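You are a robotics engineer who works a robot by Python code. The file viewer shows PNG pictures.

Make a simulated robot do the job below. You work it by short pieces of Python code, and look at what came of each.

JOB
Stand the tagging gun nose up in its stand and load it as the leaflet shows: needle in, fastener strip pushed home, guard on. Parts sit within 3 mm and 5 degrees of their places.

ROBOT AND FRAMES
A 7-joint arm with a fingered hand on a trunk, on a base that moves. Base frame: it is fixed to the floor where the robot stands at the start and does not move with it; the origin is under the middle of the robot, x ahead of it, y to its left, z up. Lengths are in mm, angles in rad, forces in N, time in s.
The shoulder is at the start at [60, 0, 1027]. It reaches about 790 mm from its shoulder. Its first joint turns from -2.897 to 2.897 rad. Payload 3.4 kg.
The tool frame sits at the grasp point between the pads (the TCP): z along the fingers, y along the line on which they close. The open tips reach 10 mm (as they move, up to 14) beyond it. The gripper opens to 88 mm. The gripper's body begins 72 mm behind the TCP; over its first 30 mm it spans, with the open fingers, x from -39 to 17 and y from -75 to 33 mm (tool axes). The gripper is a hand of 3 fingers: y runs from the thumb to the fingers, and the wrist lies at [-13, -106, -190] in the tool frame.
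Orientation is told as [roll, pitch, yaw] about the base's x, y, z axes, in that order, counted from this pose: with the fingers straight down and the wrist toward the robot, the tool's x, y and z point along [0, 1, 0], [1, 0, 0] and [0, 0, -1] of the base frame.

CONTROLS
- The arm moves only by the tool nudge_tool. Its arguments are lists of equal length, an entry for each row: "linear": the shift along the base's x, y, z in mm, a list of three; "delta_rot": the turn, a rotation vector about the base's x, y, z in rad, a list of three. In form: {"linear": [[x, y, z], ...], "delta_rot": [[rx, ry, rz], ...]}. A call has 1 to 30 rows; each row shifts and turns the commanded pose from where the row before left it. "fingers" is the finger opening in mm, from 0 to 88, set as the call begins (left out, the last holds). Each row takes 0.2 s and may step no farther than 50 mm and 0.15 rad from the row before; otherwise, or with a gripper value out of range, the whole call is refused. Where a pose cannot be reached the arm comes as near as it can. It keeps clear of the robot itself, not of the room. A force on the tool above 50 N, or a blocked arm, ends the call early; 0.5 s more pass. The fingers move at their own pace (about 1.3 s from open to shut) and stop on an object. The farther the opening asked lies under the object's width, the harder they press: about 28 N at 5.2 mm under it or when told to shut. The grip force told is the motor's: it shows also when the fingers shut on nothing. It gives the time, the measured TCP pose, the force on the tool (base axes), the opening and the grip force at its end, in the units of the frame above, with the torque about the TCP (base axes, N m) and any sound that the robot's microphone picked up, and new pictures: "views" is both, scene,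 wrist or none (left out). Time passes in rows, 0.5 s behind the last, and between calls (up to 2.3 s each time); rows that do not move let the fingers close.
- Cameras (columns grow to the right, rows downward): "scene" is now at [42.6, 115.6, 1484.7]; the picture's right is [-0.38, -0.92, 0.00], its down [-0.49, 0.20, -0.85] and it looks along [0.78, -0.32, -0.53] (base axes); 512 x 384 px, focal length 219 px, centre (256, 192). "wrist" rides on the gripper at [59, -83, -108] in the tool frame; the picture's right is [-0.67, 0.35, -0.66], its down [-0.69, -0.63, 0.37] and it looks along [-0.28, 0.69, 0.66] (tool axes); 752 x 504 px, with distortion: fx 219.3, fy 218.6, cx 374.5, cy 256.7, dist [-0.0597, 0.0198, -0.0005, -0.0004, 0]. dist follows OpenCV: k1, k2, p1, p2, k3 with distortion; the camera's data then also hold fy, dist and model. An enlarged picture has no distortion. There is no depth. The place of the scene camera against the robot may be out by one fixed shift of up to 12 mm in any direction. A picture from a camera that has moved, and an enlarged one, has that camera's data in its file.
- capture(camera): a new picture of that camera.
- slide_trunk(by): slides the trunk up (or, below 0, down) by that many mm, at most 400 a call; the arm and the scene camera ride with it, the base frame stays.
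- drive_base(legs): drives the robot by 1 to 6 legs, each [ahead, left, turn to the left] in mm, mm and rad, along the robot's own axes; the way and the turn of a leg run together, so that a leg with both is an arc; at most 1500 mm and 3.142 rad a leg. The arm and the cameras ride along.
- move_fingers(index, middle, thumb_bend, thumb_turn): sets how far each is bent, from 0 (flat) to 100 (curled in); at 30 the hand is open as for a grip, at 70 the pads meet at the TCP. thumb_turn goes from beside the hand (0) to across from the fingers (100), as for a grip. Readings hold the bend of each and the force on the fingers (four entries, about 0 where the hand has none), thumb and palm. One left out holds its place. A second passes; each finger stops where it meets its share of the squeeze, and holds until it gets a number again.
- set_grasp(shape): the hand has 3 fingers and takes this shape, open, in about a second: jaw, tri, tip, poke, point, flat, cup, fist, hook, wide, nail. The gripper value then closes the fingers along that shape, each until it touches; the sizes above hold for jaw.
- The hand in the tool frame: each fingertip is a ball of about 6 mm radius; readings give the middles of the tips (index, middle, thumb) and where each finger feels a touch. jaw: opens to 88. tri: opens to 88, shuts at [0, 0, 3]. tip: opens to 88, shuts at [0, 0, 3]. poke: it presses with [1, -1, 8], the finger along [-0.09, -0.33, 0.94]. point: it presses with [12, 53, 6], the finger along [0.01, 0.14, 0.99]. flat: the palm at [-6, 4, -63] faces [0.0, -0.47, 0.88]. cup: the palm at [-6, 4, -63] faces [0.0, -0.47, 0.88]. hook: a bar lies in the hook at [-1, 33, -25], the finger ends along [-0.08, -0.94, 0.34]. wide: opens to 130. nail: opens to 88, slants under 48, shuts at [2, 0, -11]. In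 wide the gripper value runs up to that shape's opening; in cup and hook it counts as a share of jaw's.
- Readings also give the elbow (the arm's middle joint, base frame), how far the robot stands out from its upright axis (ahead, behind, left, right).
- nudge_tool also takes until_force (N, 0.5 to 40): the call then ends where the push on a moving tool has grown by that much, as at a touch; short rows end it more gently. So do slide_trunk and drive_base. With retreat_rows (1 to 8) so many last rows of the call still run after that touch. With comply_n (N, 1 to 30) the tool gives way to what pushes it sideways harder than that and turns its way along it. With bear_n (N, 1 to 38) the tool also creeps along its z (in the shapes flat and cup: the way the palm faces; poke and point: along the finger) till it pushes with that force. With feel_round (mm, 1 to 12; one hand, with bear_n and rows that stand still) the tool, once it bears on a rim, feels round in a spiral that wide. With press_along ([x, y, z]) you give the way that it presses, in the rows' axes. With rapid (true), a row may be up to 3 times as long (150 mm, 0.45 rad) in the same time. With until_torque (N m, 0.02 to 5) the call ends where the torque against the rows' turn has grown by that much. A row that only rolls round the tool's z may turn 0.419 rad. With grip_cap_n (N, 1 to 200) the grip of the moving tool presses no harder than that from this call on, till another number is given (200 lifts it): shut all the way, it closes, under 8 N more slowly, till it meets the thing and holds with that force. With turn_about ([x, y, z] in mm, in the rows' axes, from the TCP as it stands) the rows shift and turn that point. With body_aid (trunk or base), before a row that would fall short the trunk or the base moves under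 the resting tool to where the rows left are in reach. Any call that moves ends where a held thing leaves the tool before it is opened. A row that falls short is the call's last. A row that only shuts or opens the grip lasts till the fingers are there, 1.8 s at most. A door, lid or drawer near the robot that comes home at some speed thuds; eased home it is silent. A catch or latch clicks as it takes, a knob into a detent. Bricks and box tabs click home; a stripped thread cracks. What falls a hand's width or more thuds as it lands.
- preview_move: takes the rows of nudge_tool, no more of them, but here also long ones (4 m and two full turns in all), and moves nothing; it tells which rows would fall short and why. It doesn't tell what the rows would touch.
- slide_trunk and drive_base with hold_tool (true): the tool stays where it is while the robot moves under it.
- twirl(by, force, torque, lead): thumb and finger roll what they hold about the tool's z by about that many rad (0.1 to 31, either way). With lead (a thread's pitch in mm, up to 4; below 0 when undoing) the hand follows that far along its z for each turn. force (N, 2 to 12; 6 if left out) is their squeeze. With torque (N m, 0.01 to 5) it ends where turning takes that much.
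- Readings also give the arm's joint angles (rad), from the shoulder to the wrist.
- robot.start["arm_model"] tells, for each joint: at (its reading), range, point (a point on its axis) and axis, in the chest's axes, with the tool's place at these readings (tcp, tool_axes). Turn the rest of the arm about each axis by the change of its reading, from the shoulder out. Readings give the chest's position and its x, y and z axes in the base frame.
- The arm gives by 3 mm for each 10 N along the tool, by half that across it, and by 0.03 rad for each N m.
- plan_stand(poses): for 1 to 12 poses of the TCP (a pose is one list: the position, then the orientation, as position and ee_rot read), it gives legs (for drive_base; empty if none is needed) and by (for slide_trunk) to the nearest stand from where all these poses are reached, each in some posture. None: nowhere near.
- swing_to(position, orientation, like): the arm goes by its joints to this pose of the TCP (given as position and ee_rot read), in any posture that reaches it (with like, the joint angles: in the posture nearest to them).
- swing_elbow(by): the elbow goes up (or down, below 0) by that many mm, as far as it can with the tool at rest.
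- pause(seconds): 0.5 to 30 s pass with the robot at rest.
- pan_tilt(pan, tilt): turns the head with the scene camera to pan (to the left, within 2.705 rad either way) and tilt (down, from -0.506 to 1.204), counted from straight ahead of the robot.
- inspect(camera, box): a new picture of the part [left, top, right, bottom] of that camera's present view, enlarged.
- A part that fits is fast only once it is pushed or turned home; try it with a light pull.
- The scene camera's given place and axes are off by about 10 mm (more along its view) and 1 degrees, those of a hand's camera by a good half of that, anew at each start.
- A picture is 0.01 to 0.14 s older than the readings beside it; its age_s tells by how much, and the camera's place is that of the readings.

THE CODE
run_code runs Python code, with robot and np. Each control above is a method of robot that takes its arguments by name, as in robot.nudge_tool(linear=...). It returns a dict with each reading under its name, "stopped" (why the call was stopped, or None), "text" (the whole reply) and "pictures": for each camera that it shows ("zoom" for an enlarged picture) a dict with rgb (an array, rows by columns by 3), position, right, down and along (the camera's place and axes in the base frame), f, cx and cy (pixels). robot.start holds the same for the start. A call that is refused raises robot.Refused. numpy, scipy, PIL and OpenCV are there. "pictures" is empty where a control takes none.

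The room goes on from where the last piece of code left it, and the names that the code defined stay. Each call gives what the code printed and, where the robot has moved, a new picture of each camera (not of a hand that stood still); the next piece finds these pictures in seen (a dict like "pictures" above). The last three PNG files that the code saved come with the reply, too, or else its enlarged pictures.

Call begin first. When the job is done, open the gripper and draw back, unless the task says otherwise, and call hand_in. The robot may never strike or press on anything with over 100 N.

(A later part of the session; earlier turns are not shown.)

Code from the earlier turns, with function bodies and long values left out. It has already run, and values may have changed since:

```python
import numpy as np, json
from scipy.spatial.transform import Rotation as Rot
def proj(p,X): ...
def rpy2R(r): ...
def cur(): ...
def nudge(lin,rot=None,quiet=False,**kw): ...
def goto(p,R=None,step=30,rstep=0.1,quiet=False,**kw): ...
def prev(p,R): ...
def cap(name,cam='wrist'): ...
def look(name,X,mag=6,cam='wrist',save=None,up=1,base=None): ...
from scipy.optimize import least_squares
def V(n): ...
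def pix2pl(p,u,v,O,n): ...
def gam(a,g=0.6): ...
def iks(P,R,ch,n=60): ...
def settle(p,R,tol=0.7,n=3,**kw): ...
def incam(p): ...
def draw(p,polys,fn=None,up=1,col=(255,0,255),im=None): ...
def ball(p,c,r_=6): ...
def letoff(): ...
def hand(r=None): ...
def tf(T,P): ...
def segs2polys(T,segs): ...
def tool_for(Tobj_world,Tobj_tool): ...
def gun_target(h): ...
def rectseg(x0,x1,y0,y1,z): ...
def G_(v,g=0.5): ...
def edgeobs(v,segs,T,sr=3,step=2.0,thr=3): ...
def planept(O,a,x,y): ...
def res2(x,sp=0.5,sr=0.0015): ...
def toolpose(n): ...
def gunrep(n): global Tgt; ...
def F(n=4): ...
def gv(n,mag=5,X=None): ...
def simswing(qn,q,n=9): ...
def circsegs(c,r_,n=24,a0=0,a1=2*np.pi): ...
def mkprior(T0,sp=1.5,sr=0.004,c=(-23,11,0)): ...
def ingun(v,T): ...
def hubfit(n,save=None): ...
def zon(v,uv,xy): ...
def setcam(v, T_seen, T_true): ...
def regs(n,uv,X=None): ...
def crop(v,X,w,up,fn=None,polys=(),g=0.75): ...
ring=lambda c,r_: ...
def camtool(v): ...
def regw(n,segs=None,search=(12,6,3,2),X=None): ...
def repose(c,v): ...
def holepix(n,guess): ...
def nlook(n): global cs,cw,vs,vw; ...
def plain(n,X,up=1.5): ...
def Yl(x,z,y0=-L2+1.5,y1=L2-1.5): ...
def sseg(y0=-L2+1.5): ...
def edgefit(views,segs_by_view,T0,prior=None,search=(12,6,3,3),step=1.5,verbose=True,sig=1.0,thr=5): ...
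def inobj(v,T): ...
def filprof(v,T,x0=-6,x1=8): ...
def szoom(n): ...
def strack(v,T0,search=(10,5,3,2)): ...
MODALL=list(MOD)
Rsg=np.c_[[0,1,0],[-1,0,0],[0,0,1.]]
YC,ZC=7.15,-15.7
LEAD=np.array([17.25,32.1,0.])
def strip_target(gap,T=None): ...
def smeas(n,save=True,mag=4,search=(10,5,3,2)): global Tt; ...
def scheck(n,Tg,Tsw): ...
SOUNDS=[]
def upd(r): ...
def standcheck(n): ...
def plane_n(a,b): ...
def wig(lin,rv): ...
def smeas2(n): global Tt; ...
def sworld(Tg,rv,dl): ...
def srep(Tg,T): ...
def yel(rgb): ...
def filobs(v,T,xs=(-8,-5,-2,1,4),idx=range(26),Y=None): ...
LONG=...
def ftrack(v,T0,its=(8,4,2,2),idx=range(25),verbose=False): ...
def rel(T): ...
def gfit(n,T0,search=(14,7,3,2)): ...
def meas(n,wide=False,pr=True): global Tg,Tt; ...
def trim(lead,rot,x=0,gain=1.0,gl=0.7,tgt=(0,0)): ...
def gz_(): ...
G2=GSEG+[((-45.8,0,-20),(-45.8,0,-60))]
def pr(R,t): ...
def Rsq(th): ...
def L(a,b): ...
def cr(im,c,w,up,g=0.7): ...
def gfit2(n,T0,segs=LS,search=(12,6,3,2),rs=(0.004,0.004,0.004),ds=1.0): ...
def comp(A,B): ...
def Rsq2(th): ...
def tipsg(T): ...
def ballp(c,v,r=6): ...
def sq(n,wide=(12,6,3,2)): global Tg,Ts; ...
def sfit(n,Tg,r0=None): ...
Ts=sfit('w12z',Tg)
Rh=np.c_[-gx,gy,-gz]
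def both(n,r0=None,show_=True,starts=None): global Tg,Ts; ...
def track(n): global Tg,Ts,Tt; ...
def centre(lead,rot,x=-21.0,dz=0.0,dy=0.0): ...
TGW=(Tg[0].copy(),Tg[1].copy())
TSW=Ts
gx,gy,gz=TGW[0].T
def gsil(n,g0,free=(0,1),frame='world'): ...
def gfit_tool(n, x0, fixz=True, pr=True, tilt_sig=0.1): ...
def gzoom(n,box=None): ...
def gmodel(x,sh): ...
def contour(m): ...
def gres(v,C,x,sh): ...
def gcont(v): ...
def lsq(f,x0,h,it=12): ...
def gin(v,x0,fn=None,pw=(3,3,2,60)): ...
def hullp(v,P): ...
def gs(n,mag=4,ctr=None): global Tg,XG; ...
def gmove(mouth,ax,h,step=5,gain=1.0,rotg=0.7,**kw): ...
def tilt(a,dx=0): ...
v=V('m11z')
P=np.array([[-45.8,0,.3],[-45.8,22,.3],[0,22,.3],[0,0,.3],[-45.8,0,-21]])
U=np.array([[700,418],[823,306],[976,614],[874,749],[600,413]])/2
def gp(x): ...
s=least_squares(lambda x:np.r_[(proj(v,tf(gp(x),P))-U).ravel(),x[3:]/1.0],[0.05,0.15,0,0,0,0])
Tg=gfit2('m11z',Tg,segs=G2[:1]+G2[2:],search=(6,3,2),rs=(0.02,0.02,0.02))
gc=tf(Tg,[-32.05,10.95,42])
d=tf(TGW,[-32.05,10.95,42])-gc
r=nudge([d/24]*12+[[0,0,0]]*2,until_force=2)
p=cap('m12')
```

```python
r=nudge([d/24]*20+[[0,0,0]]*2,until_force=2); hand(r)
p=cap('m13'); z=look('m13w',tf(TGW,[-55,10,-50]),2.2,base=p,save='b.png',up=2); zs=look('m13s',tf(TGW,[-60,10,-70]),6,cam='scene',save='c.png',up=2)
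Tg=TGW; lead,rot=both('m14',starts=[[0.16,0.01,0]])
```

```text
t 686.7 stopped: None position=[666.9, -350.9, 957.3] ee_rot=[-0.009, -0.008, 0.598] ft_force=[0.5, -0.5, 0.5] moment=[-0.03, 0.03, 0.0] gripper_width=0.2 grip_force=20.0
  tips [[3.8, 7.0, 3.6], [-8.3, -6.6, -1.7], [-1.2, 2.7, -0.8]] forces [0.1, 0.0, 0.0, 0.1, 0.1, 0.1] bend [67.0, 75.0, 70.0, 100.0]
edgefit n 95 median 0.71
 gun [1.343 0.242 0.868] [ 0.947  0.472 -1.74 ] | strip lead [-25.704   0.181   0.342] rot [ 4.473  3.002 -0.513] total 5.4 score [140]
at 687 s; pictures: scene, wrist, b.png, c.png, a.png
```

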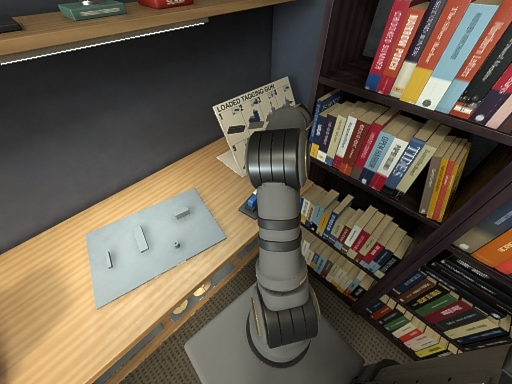

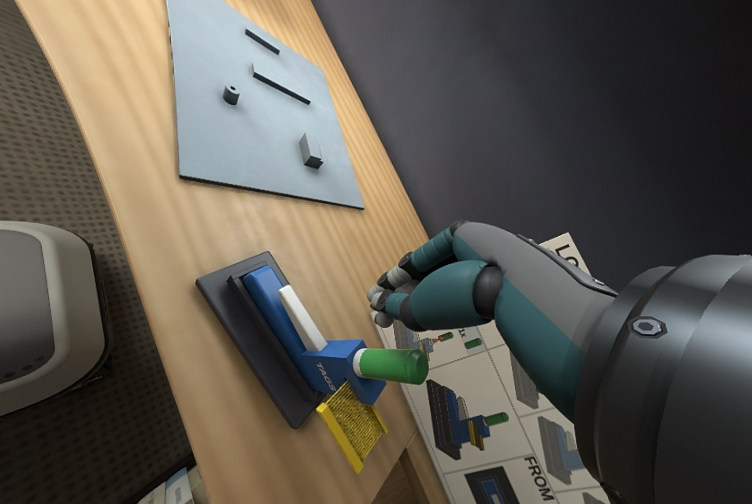

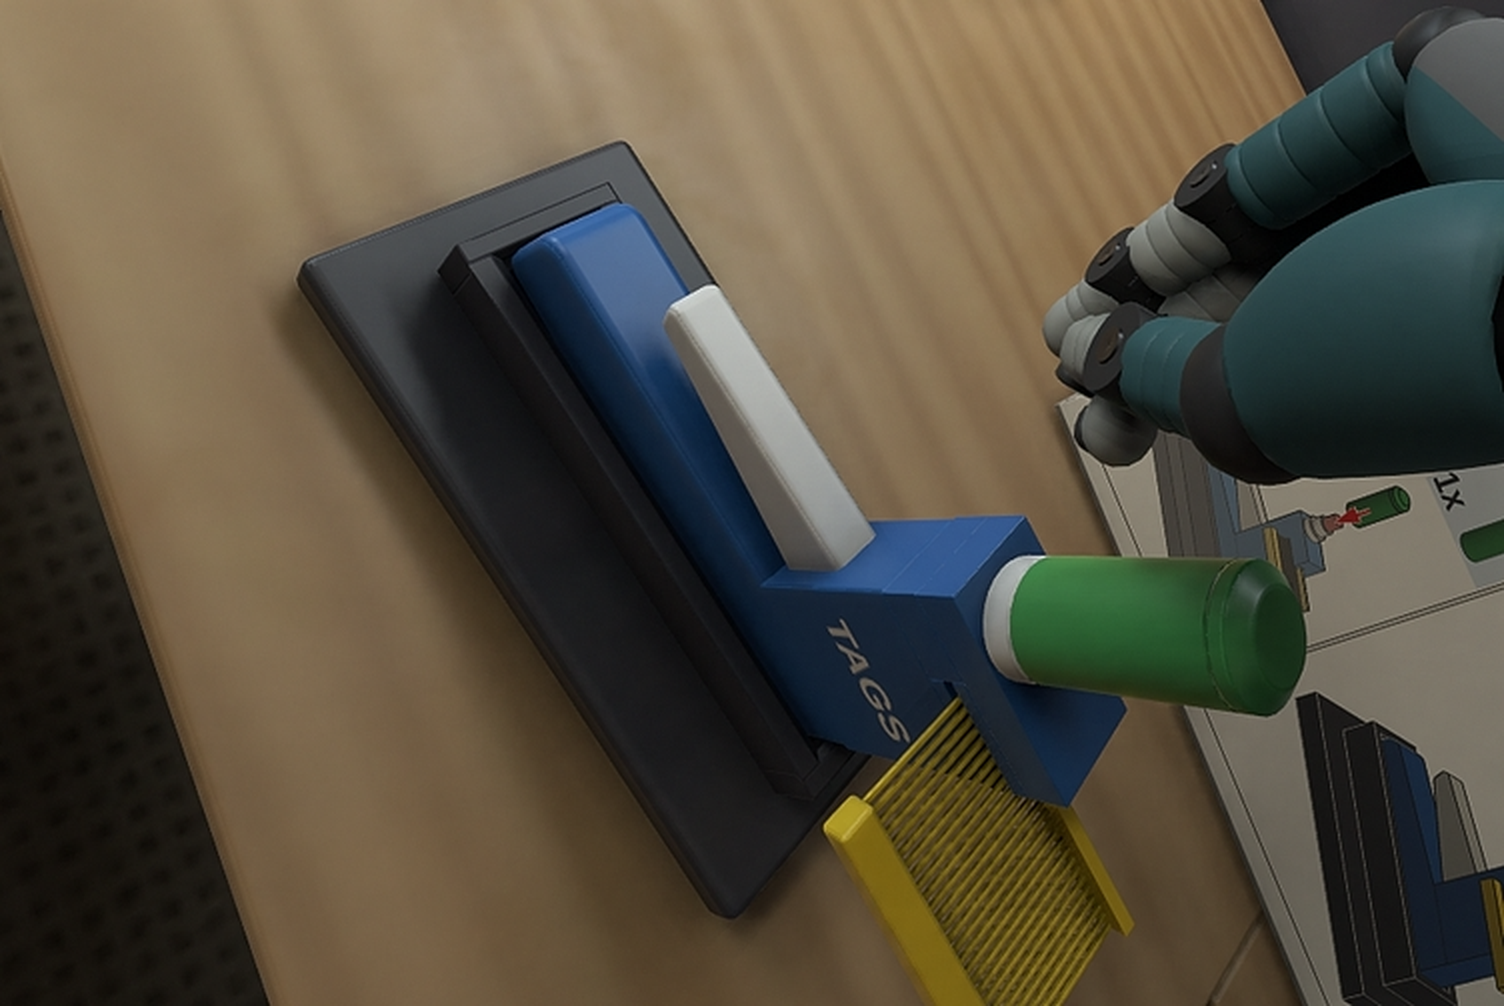

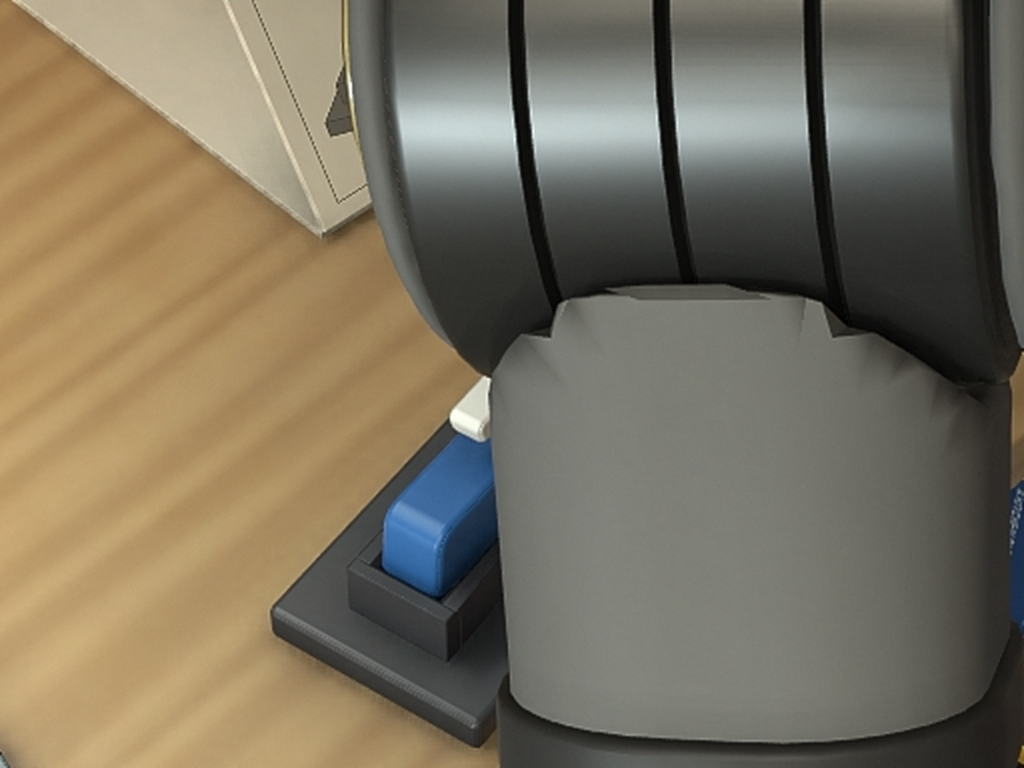

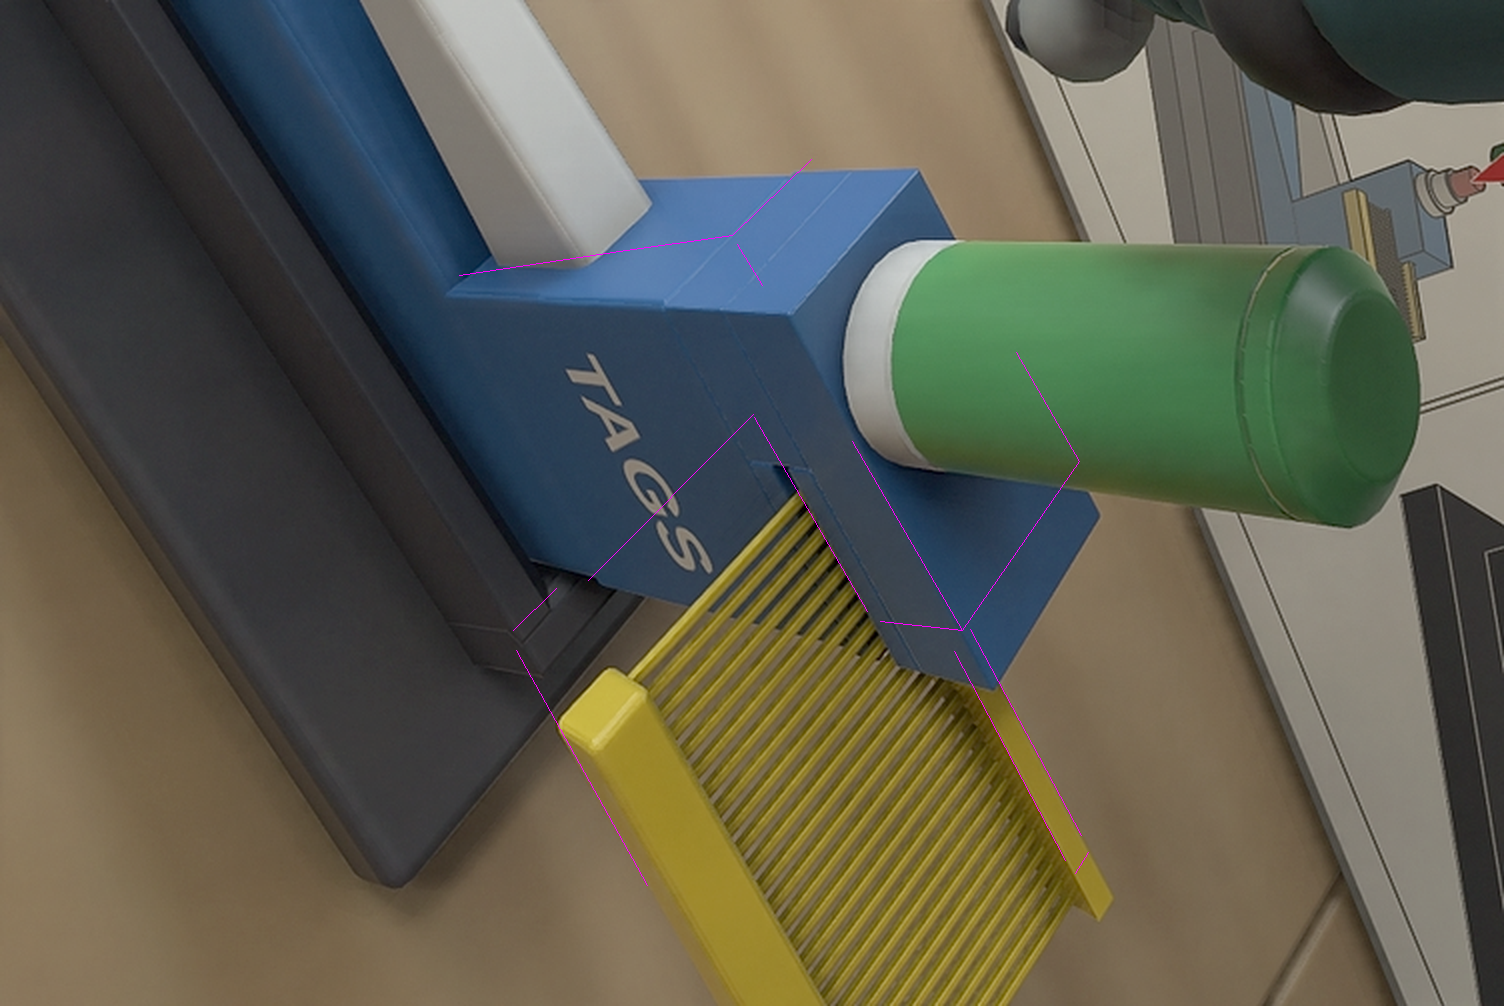

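```python
v=V('m14z'); U=np.array([[792,315],[917,169],[1099,514],[995,690],[665,308]])/2
s=least_squares(lambda x:np.r_[(proj(v,tf(gp(x),P))-U).ravel(),x[3:]/1.0],[0.05,0.15,0,0,0,0]); print(np.degrees(s.x[:3]),s.x[3:],np.abs(s.fun).max())
Tg=gfit2('m14z',gp(s.x),segs=G2[:1]+G2[2:],search=(6,3,2),rs=(0.02,0.02,0.02))
print(np.degrees(Rot.from_matrix(TGW[0].T@Tg[0]).as_rotvec()),(tf(Tg,[[-135,0,-101.7],[-135,22,-101.7],[0,11,-101.7]])-TGW[1])@TGW[0])
v=V('m13w')
for nm,uv,y in (('handle top end front',(552,234),0.5),('trigger tip top front',(670,305),5),('trigger tip top back',(715,285),17),('handle root',(760,586),0)):
    X=pix2pl(v,uv[0]/2,uv[1]/2,tf(Tg,[0,y,0]),Tg[0][:,1]); print(nm,(X-Tg[1])@Tg[0],(X-TGW[1])@TGW[0])
draw(G_(v,0.7),segs2polys(Tg,G2),'a.png',up=2)
```

```text
[-0.417  6.382 -0.057] [-0.891  0.405 -2.491] 2.491246639713638
edgefit n 140 median 0.2
[ 0.129  6.693 -0.103] [[-135.442    1.556  -88.541]
 [-135.4     23.556  -88.494]
 [  -1.342   12.332 -104.252]]
handle top end front [-135.494    0.5    -71.417] [-132.403    1.985  -58.406]
trigger tip top front [-111.479    5.     -49.772] [-106.02     6.395  -39.698]
trigger tip top back [-110.41    17.     -52.426] [-105.244   18.399  -42.433]
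handle root [-46.301   0.    -66.415] [-43.236   1.326 -63.835]
at 687 s; pictures: a.png
```

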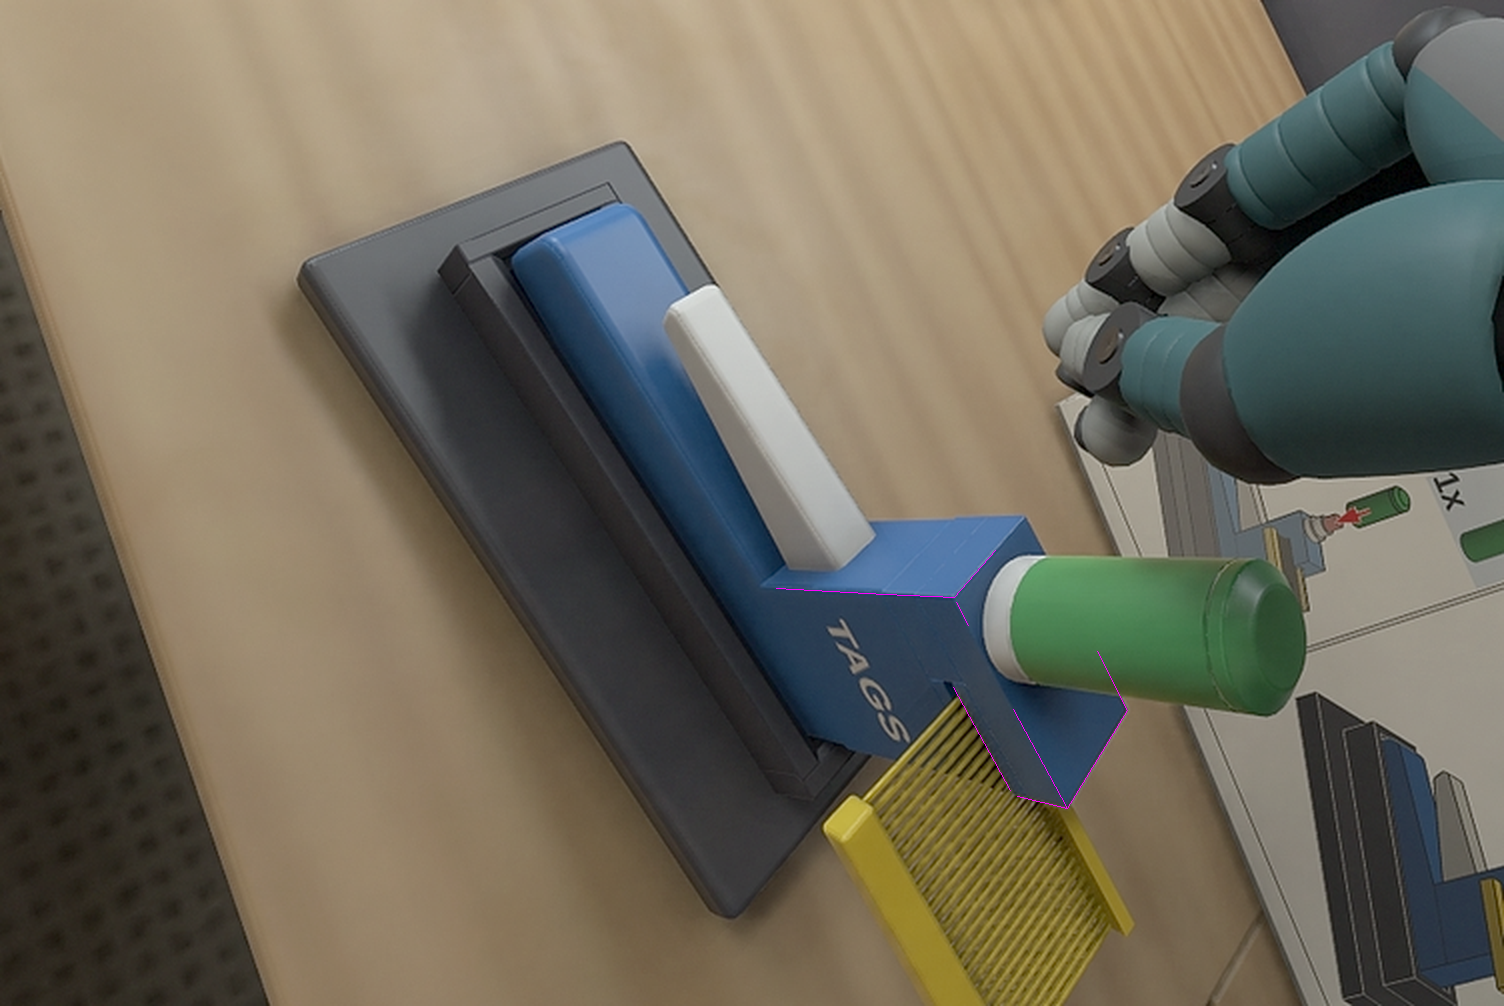

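```python
p0,R_=cur(); goto(p0-gx*60+[0,0,15],R_,step=12,quiet=True)
r=robot.set_grasp(shape='poke'); upd(r); hand(r)
Rp=Rot.from_rotvec(gy*-0.35).as_matrix()@rpy2R([0,0,0.35])
tipc=np.array(r['fingertips'][0]); 
XP=tf(TGW,[-126,12,-59+6+12]); Pp=XP-Rp@tipc; prev(Pp,Rp)
goto(Pp+[0,0,35],Rp,step=15,until_force=3,quiet=True); goto(Pp,Rp,step=6,until_force=2); hand(); print(tipsg(TGW))
p=cap('n10'); z=look('n10z',tf(TGW,[-115,10,-55]),3,base=p,save='b.png',up=2); zs=look('n10s',tf(TGW,[-110,10,-60]),6,cam='scene',save='c.png',up=2)
```

```text
tips [[0.4, 4.7, 4.4], [-8.4, -3.2, -34.1], [8.9, 2.1, -33.9]] forces [0.0, 0.0, 0.0, 0.1, 0.0, 0.0] bend [67.0, 89.0, 100.0, 93.0]
every row is in reach
fingertips at the last pose, as now bent (base frame): [[643.0, -291.0, 877.0], [635.0, -289.0, 916.0], [634.0, -272.0, 909.0]]
t 694.8 stopped: None position=[635.2, -290.9, 879.8] ee_rot=[-0.352, 0.028, 0.347] ft_force=[-0.5, -0.6, -0.1] moment=[0.02, -0.02, -0.01] gripper_width=0.2 grip_force=0.0 joint angles=[0.326, 0.141, -0.367, 2.311, 1.389, 0.417, -2.384] elbow=[354.1, -123.1, 1279.2]
  tips [[2.1, -1.1, 1.6], [-8.0, -2.7, -38.9], [3.6, -3.4, -34.0]] forces [0.0, 0.0, 0.0, 0.0, 0.0, 0.0] bend [71.0, 93.0, 100.0, 100.0]
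[[-127.483    5.47   -38.243]
 [-131.97     4.194    3.267]
 [-141.049    2.595   -5.34 ]]
at 695 s; pictures: scene, wrist, b.png, c.png
```

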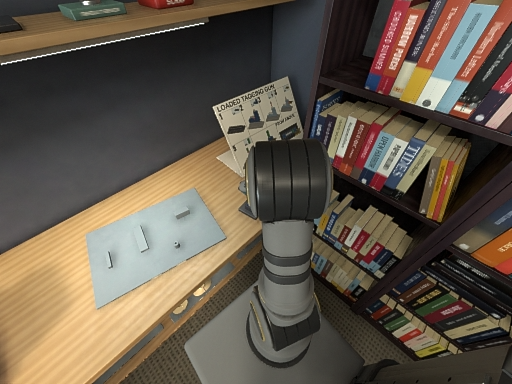

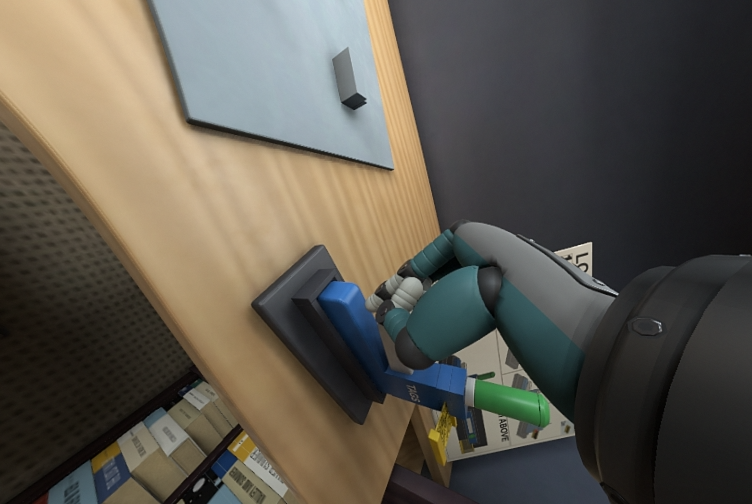

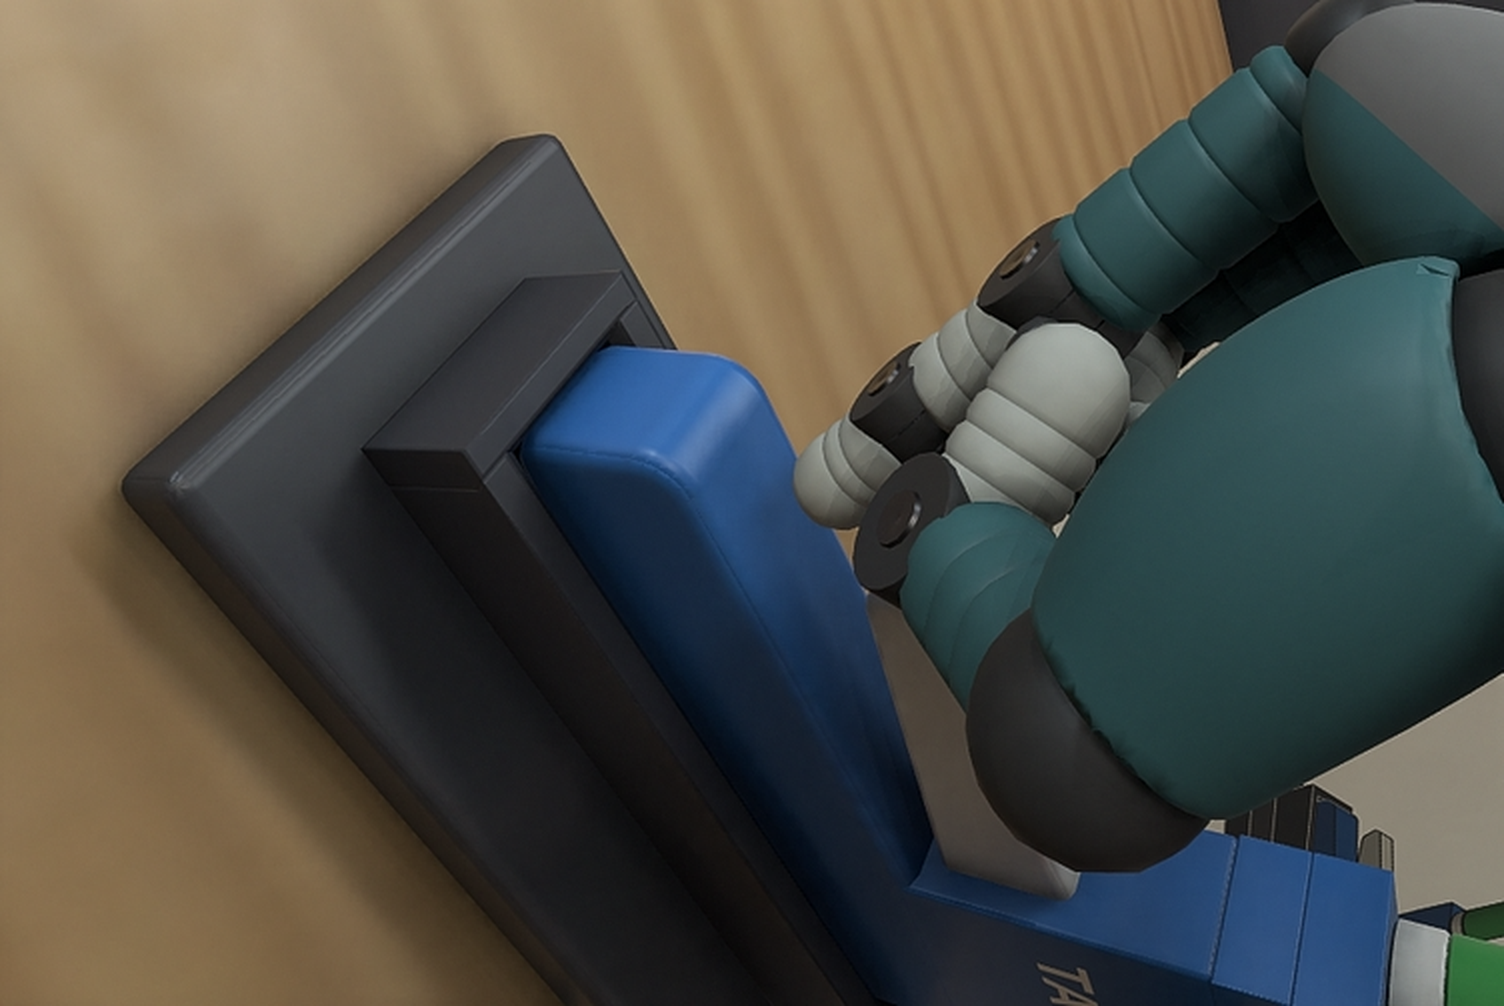

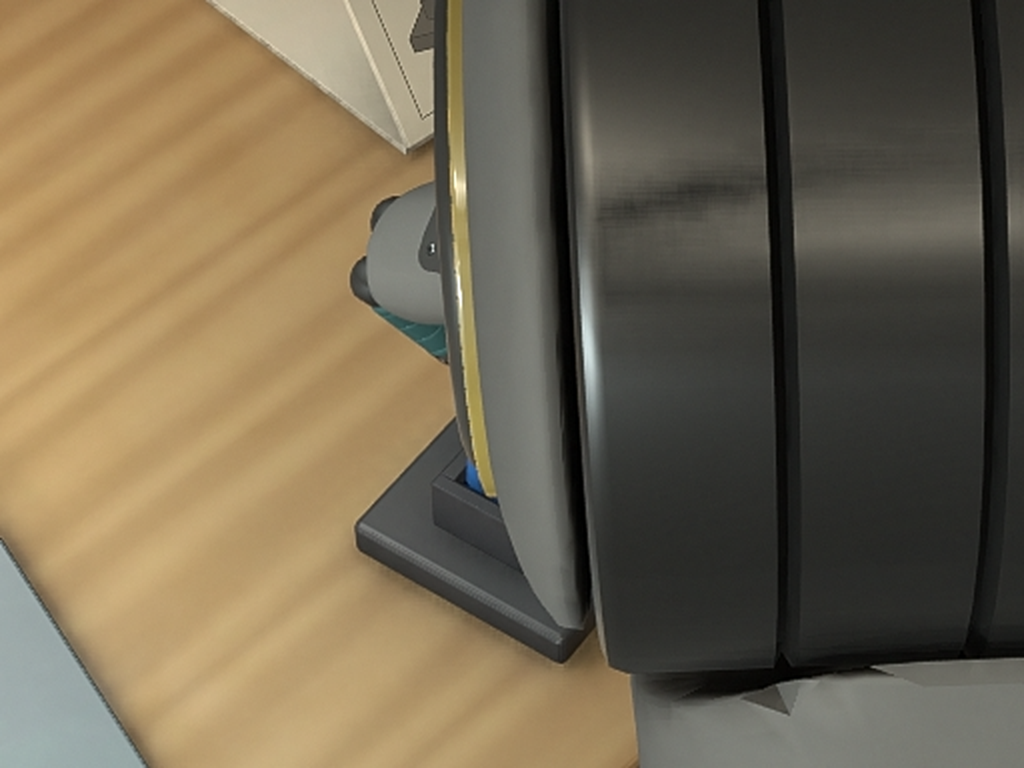

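```python
t=tipsg(TGW)[0]; d=TGW[0]@np.array([-126-t[0],12-t[1],-47-t[2]])
nudge([d/3]*3+[[0,0,0]]*2,quiet=True); print(tipsg(TGW)[0])
r=nudge([[0,0,-1.0]]*24,until_force=4); hand(r); print(tipsg(TGW)[0]); F()
p=cap('n11'); z=look('n11z',tf(TGW,[-95,10,-55]),2.5,base=p,save='b.png',up=2)
```

```text
[-124.595   11.219  -47.374]
t 701.2 stopped: stopped in row 23: the force on the tool changed by as much as was asked; the commanded pose now lies on the row's line, as far along as the tool got position=[640.7, -290.0, 852.4] ee_rot=[-0.352, 0.028, 0.347] ft_force=[-0.8, 0.7, 2.6] moment=[-0.01, -0.01, -0.01] gripper_width=0.2 grip_force=0.0
   >> touch: [[3.6, 1.6, 9.4], -, -]
  tips [[2.1, -1.1, 1.6], [-8.0, -2.7, -38.9], [3.6, -3.4, -34.0]] forces [2.1, 0.1, 0.1, 0.0, 0.1, 0.1] bend [71.0, 93.0, 100.0, 100.0]
   touch [[3.6, 1.6, 9.4], None, None]
[-126.877   11.324  -65.577]
  F stand frame [-0.347 -0.26   1.27 ] M [0.005 0.019 0.01 ] pos [639.3, -292.1, 852.4]
at 702 s; pictures: scene, wrist, b.png
```

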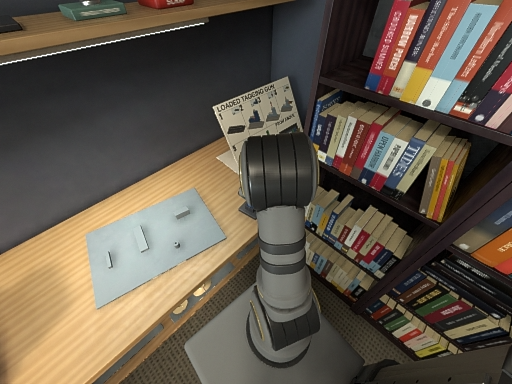

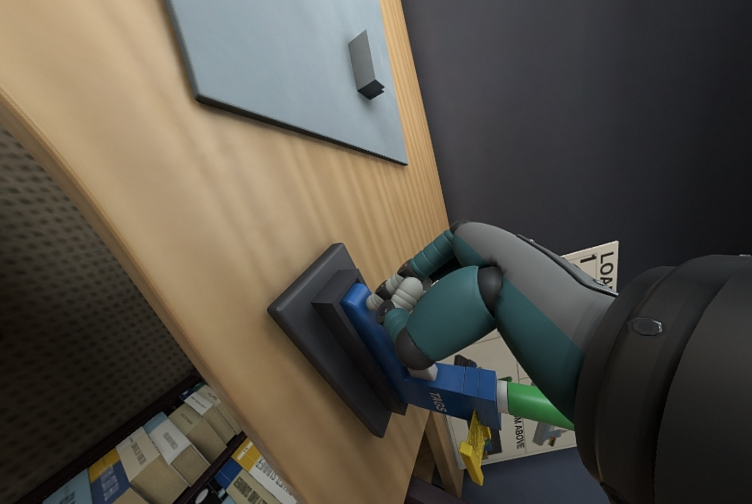

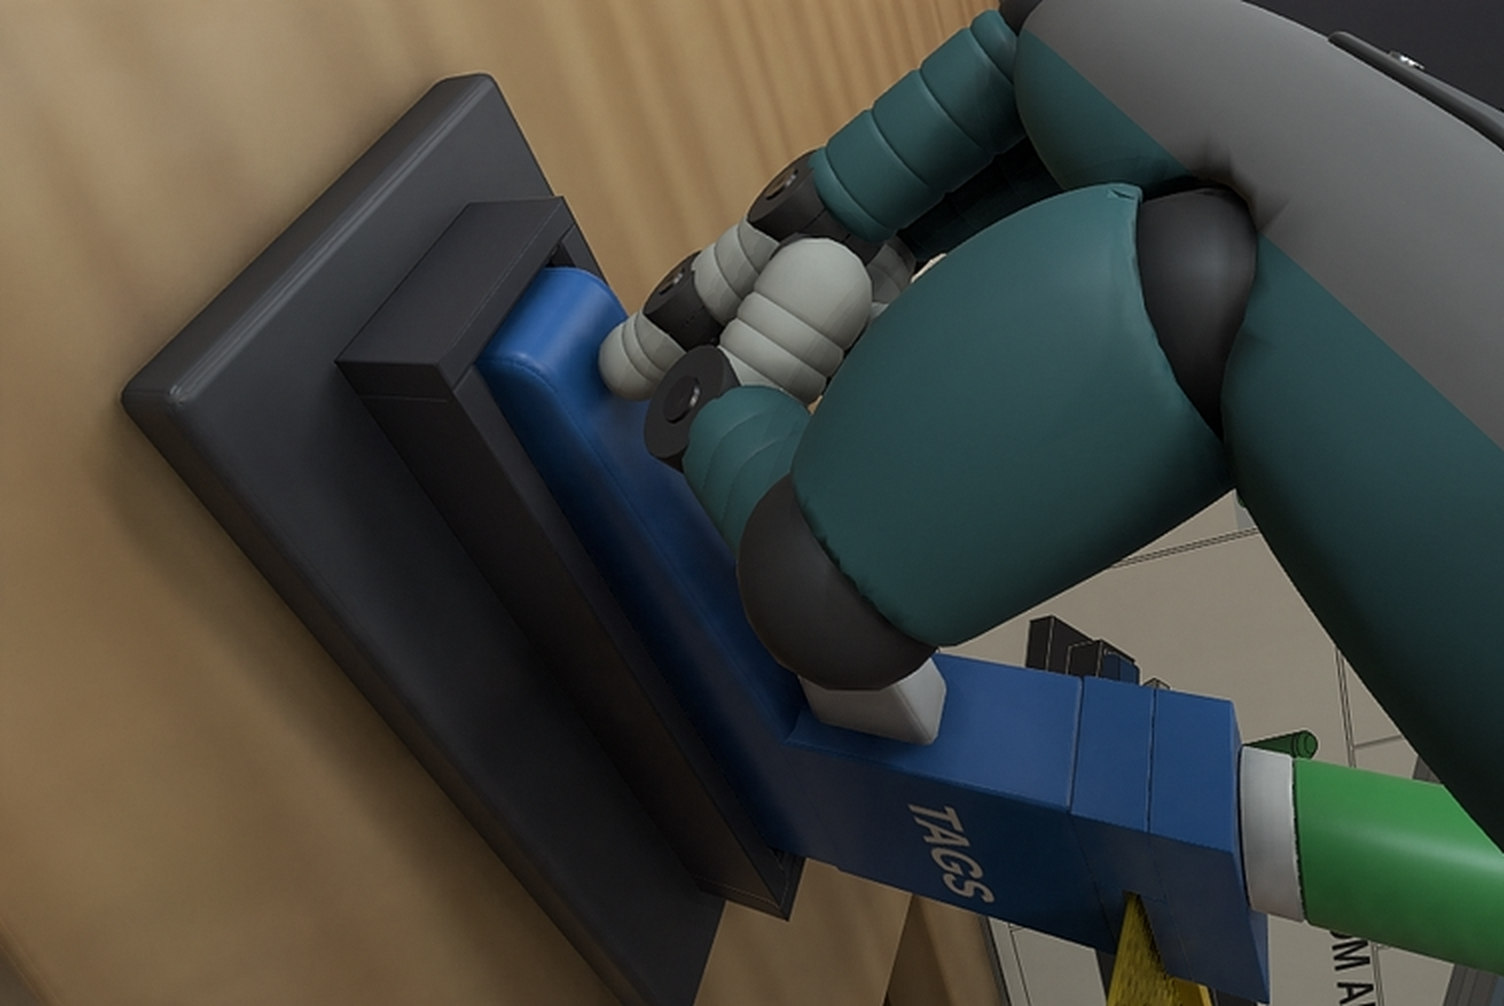

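```python
nudge([[0,0,4]-gx*1.0]*4+[[0,0,12]-gx*1.0]*4,quiet=True)
p0,R_=cur(); goto([p0[0],p0[1],1020],R_,step=25,quiet=True)
goto(tf(TGW,[-40,-10,110]),Rh,step=25,quiet=True)
r=robot.set_grasp(shape='tri'); upd(r); r=nudge([[0,0,0]]*5,fingers=56,grip_cap_n=6,quiet=True)
Ttg=(np.array([[0,1,0],[1,0,0],[0,0,-1.]]),np.array([17.0,-0.5,3.2]))
Pg_,Rg_=tool_for(TSW,Ttg)
goto(Pg_+[0,0,115]+gx*6,Rg_,step=20,quiet=True); goto(Pg_+[0,0,40]+gx*6,Rg_,step=12,until_force=3)
def sfind(n,xs=np.arange(0,8.1,0.8),rv=(0.16,0.015,0)):
    global Tg,Ts
    p=cap(n); z=look(n+'z',tf(TGW,[-10,0,-12]),4,base=p); vv=G_(V(n+'z'),0.7)
    Tg=gfit2(n+'z',Tg,segs=G2,search=(14,7,3,2),rs=(0.02,0.02,0.02)); res=[]
    for dx in xs:
        try: T=ftrack(vv,sworld(Tg,rv,[dx,0,0.4]),its=(8,4,2,2))
        except Exception: continue
        res.append((len(edgeobs(vv,LONG+[MODALL[4],MODALL[5],MODALL[6]],T,1,0.5,6)),T))
    Ts=max(res,key=lambda a:a[0])[1]
    lead=(tf(Ts,LEAD)-Tg[1])@Tg[0]-[0,YC,ZC]; rot=np.degrees(Rot.from_matrix(Tg[0].T@Ts[0]@Rsg.T).as_rotvec())
    print(' gun',(tf(Tg,[-20,7,-5])-tf(TGW,[-20,7,-5]))@TGW[0],np.degrees(Rot.from_matrix(TGW[0].T@Tg[0]).as_rotvec()),'| lead',lead,'rot',rot,[a[0] for a in res])
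    draw(vv,segs2polys(Tg,G2)+segs2polys(Ts,LONG+[MODALL[4],MODALL[5],MODALL[6]]),'a.png',up=2); return lead,rot
Tg=TGW; lead,rot=sfind('a1')
```

```text
t 716.1 stopped: None position=[662.4, -448.1, 938.6] ee_rot=[0.02, -0.161, 0.264] ft_force=[-0.1, -0.4, 1.3] moment=[-0.01, -0.02, 0.0] gripper_width=56.5 grip_force=0.0 joint angles=[0.77, 0.658, -0.382, 1.407, 1.136, 1.201, -1.819] elbow=[419.1, -227.2, 1214.9]
edgefit n 171 median 0.23
 gun [0.48  0.513 0.096] [-0.037 -0.07   0.188] | lead [-23.936  -0.252   0.941] rot [9.578 1.316 0.331] [166, 217, 217, 217, 201, 201, 201, 194, 192, 192, 185]
at 716 s; pictures: scene, wrist, a.png
```

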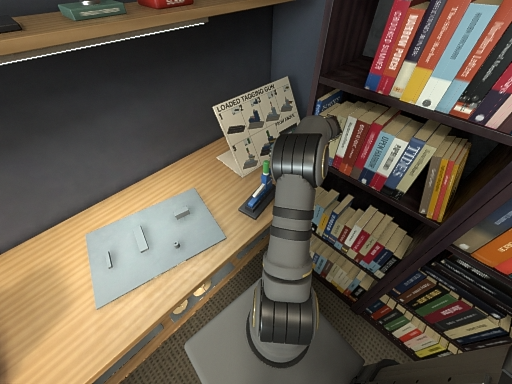

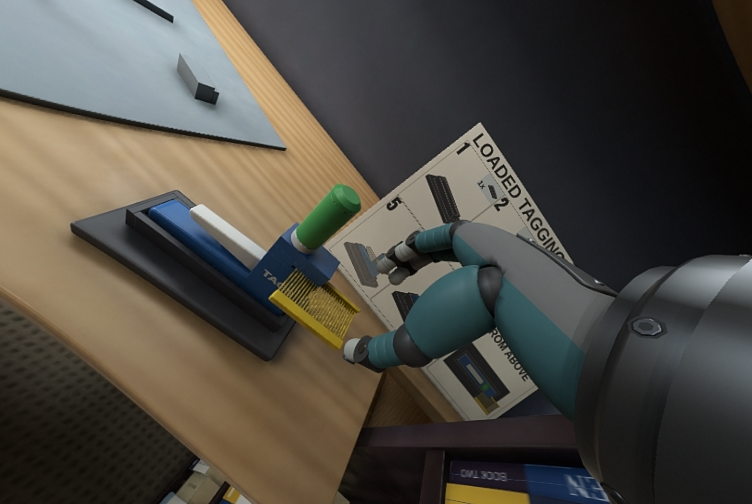

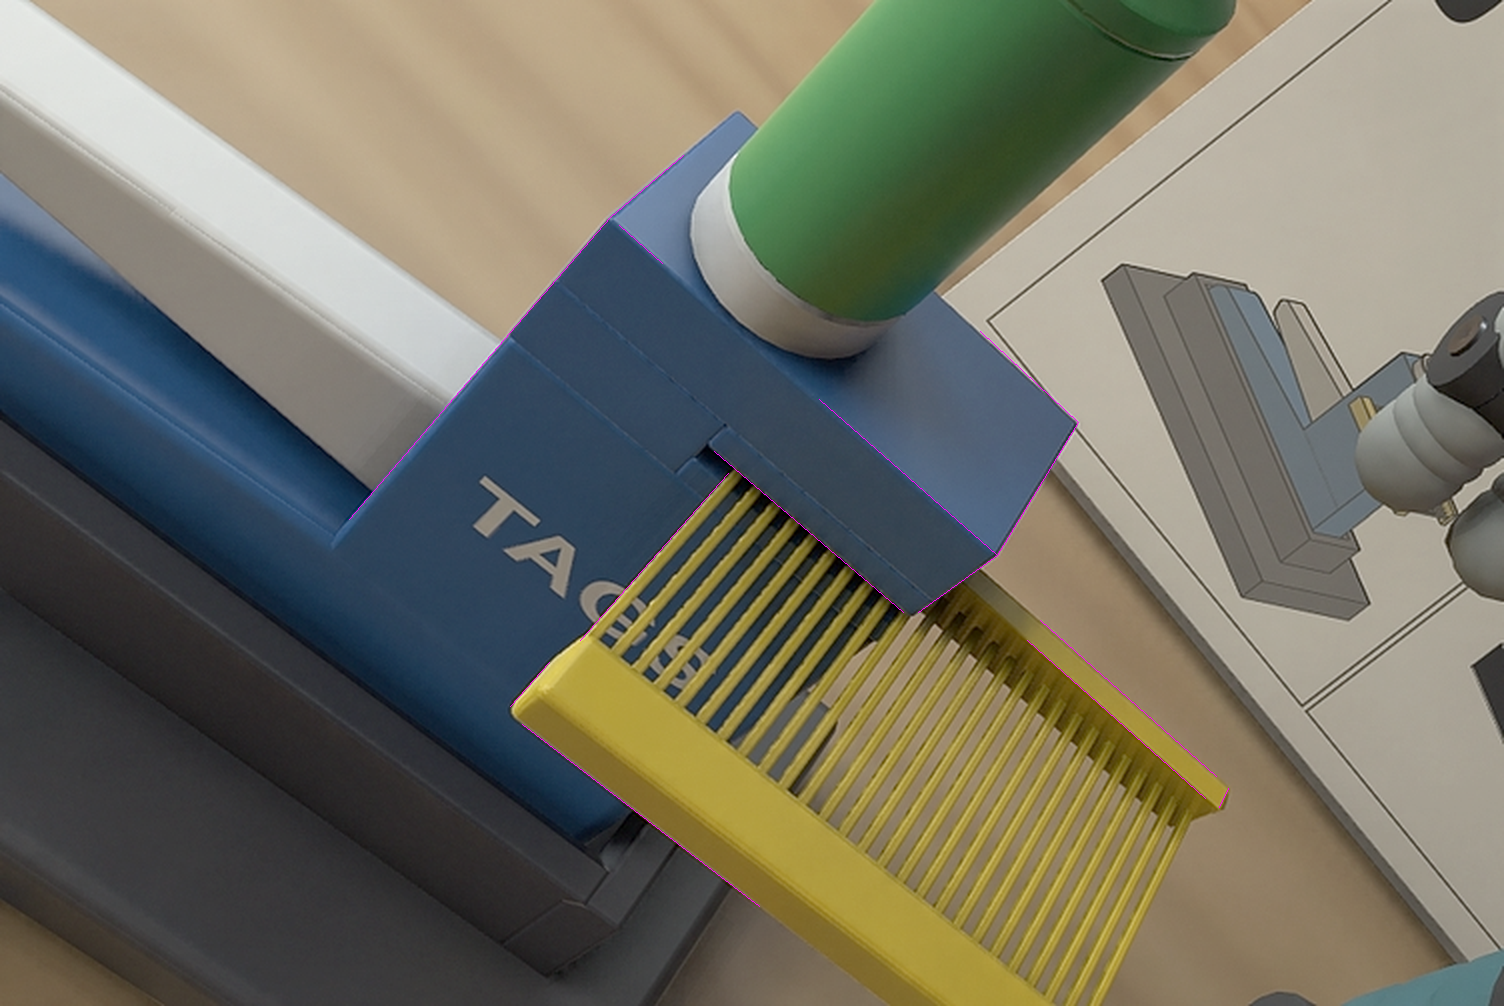

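```python
TGW=(Tg[0].copy(),Tg[1].copy()); gx,gy,gz=TGW[0].T
Ttg=(np.array([[0,1,0],[1,0,0],[0,0,-1.]]),np.array([17.0,-0.5,3.0]))
Pg_,Rg_=tool_for(Ts,Ttg)
goto(Pg_+[0,0,12],Rg_,step=8,until_force=2,quiet=True); goto(Pg_,Rg_,step=3,until_force=2,quiet=True); settle(Pg_,Rg_)
r=nudge([[0,0,0]]*4,fingers=47,grip_cap_n=5,quiet=True); sfind('a2',xs=(1.5,2,2.5)); p0,R_=cur()
e=tool_for(Ts,Ttg)[0]-p0; print('err',e@TGW[0])
if np.linalg.norm(e)>0.6: nudge([e/2]*2+[[0,0,0]]*2,quiet=True)
r=nudge([[0,0,0]]*8,fingers=0,grip_cap_n=6); hand(r); sfind('a3',xs=(1.5,2,2.5))
r=nudge([[0,0,0]]*5,fingers=0,grip_cap_n=200); hand(r); lead,rot=sfind('a4',xs=(1.5,2,2.5))
tp,tR=toolpose('a4'); Tt=(tR.T@Ts[0],tR.T@(Ts[1]-tp)); print(Tt[1])
```

```text
t 720.9 stopped: None position=[659.6, -439.1, 901.4] ee_rot=[0.024, -0.151, 0.269] ft_force=[-0.1, 0.0, 0.0] moment=[-0.05, 0.01, 0.0] gripper_width=56.5 grip_force=0.0
edgefit n 171 median 0.24
 gun [-1.379  0.355 -0.611] [ 0.312  0.09  -0.038] | lead [-23.709   0.155   0.354] rot [9.1   0.69  0.105] [217, 217, 217]
err [ 1.347  0.158 -1.826]
t 725.3 stopped: None position=[660.0, -440.4, 899.2] ee_rot=[0.024, -0.153, 0.269] ft_force=[0.5, 0.7, -0.2] moment=[0.01, 0.0, 0.03] gripper_width=32.0 grip_force=6.1
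   >> touch: [[8.3, 17.3, 3.5], [-6.5, 16.6, 3.2], [0.0, -19.8, 2.9]]
  tips [[7.4, 21.0, 3.3], [-8.3, 20.6, 2.9], [0.0, -24.6, 3.3]] forces [2.9, 3.2, 0.0, 0.1, 5.9, 0.1] bend [56.0, 56.0, 54.0, 100.0]
   touch [[8.3, 17.3, 3.5], [-6.5, 16.6, 3.2], [0.0, -19.8, 2.9]]
edgefit n 171 median 0.25
 gun [-0.644 -0.617  0.053] [ 0.979  0.051 -0.14 ] | lead [-23.662   0.182   0.43 ] rot [ 6.353  1.238 -0.579] [217, 217, 217]
t 726.4 stopped: None position=[659.9, -440.3, 899.3] ee_rot=[0.024, -0.151, 0.271] ft_force=[-0.3, 0.2, -0.8] moment=[-0.05, 0.02, 0.05] gripper_width=25.2 grip_force=28.1
   >> touch: [[6.7, 18.1, 3.1], [-7.8, 18.4, 3.3], [0.1, -20.4, 2.9]]
  tips [[7.0, 20.9, 4.5], [-7.1, 21.5, 2.9], [0.4, -23.1, 3.5]] forces [13.1, 14.2, 0.0, 0.1, 27.2, 0.1] bend [56.0, 57.0, 55.0, 100.0]
   touch [[6.7, 18.1, 3.1], [-7.8, 18.4, 3.3], [0.1, -20.4, 2.9]]
edgefit n 171 median 0.24
 gun [-0.51   0.111  0.034] [ 0.613  0.074 -0.12 ] | lead [-23.813   0.431  -0.24 ] rot [ 6.617  0.188 -0.943] [217, 217, 217]
[17.819 -0.487  2.386]
at 726 s; pictures: scene, wrist, a.png
```

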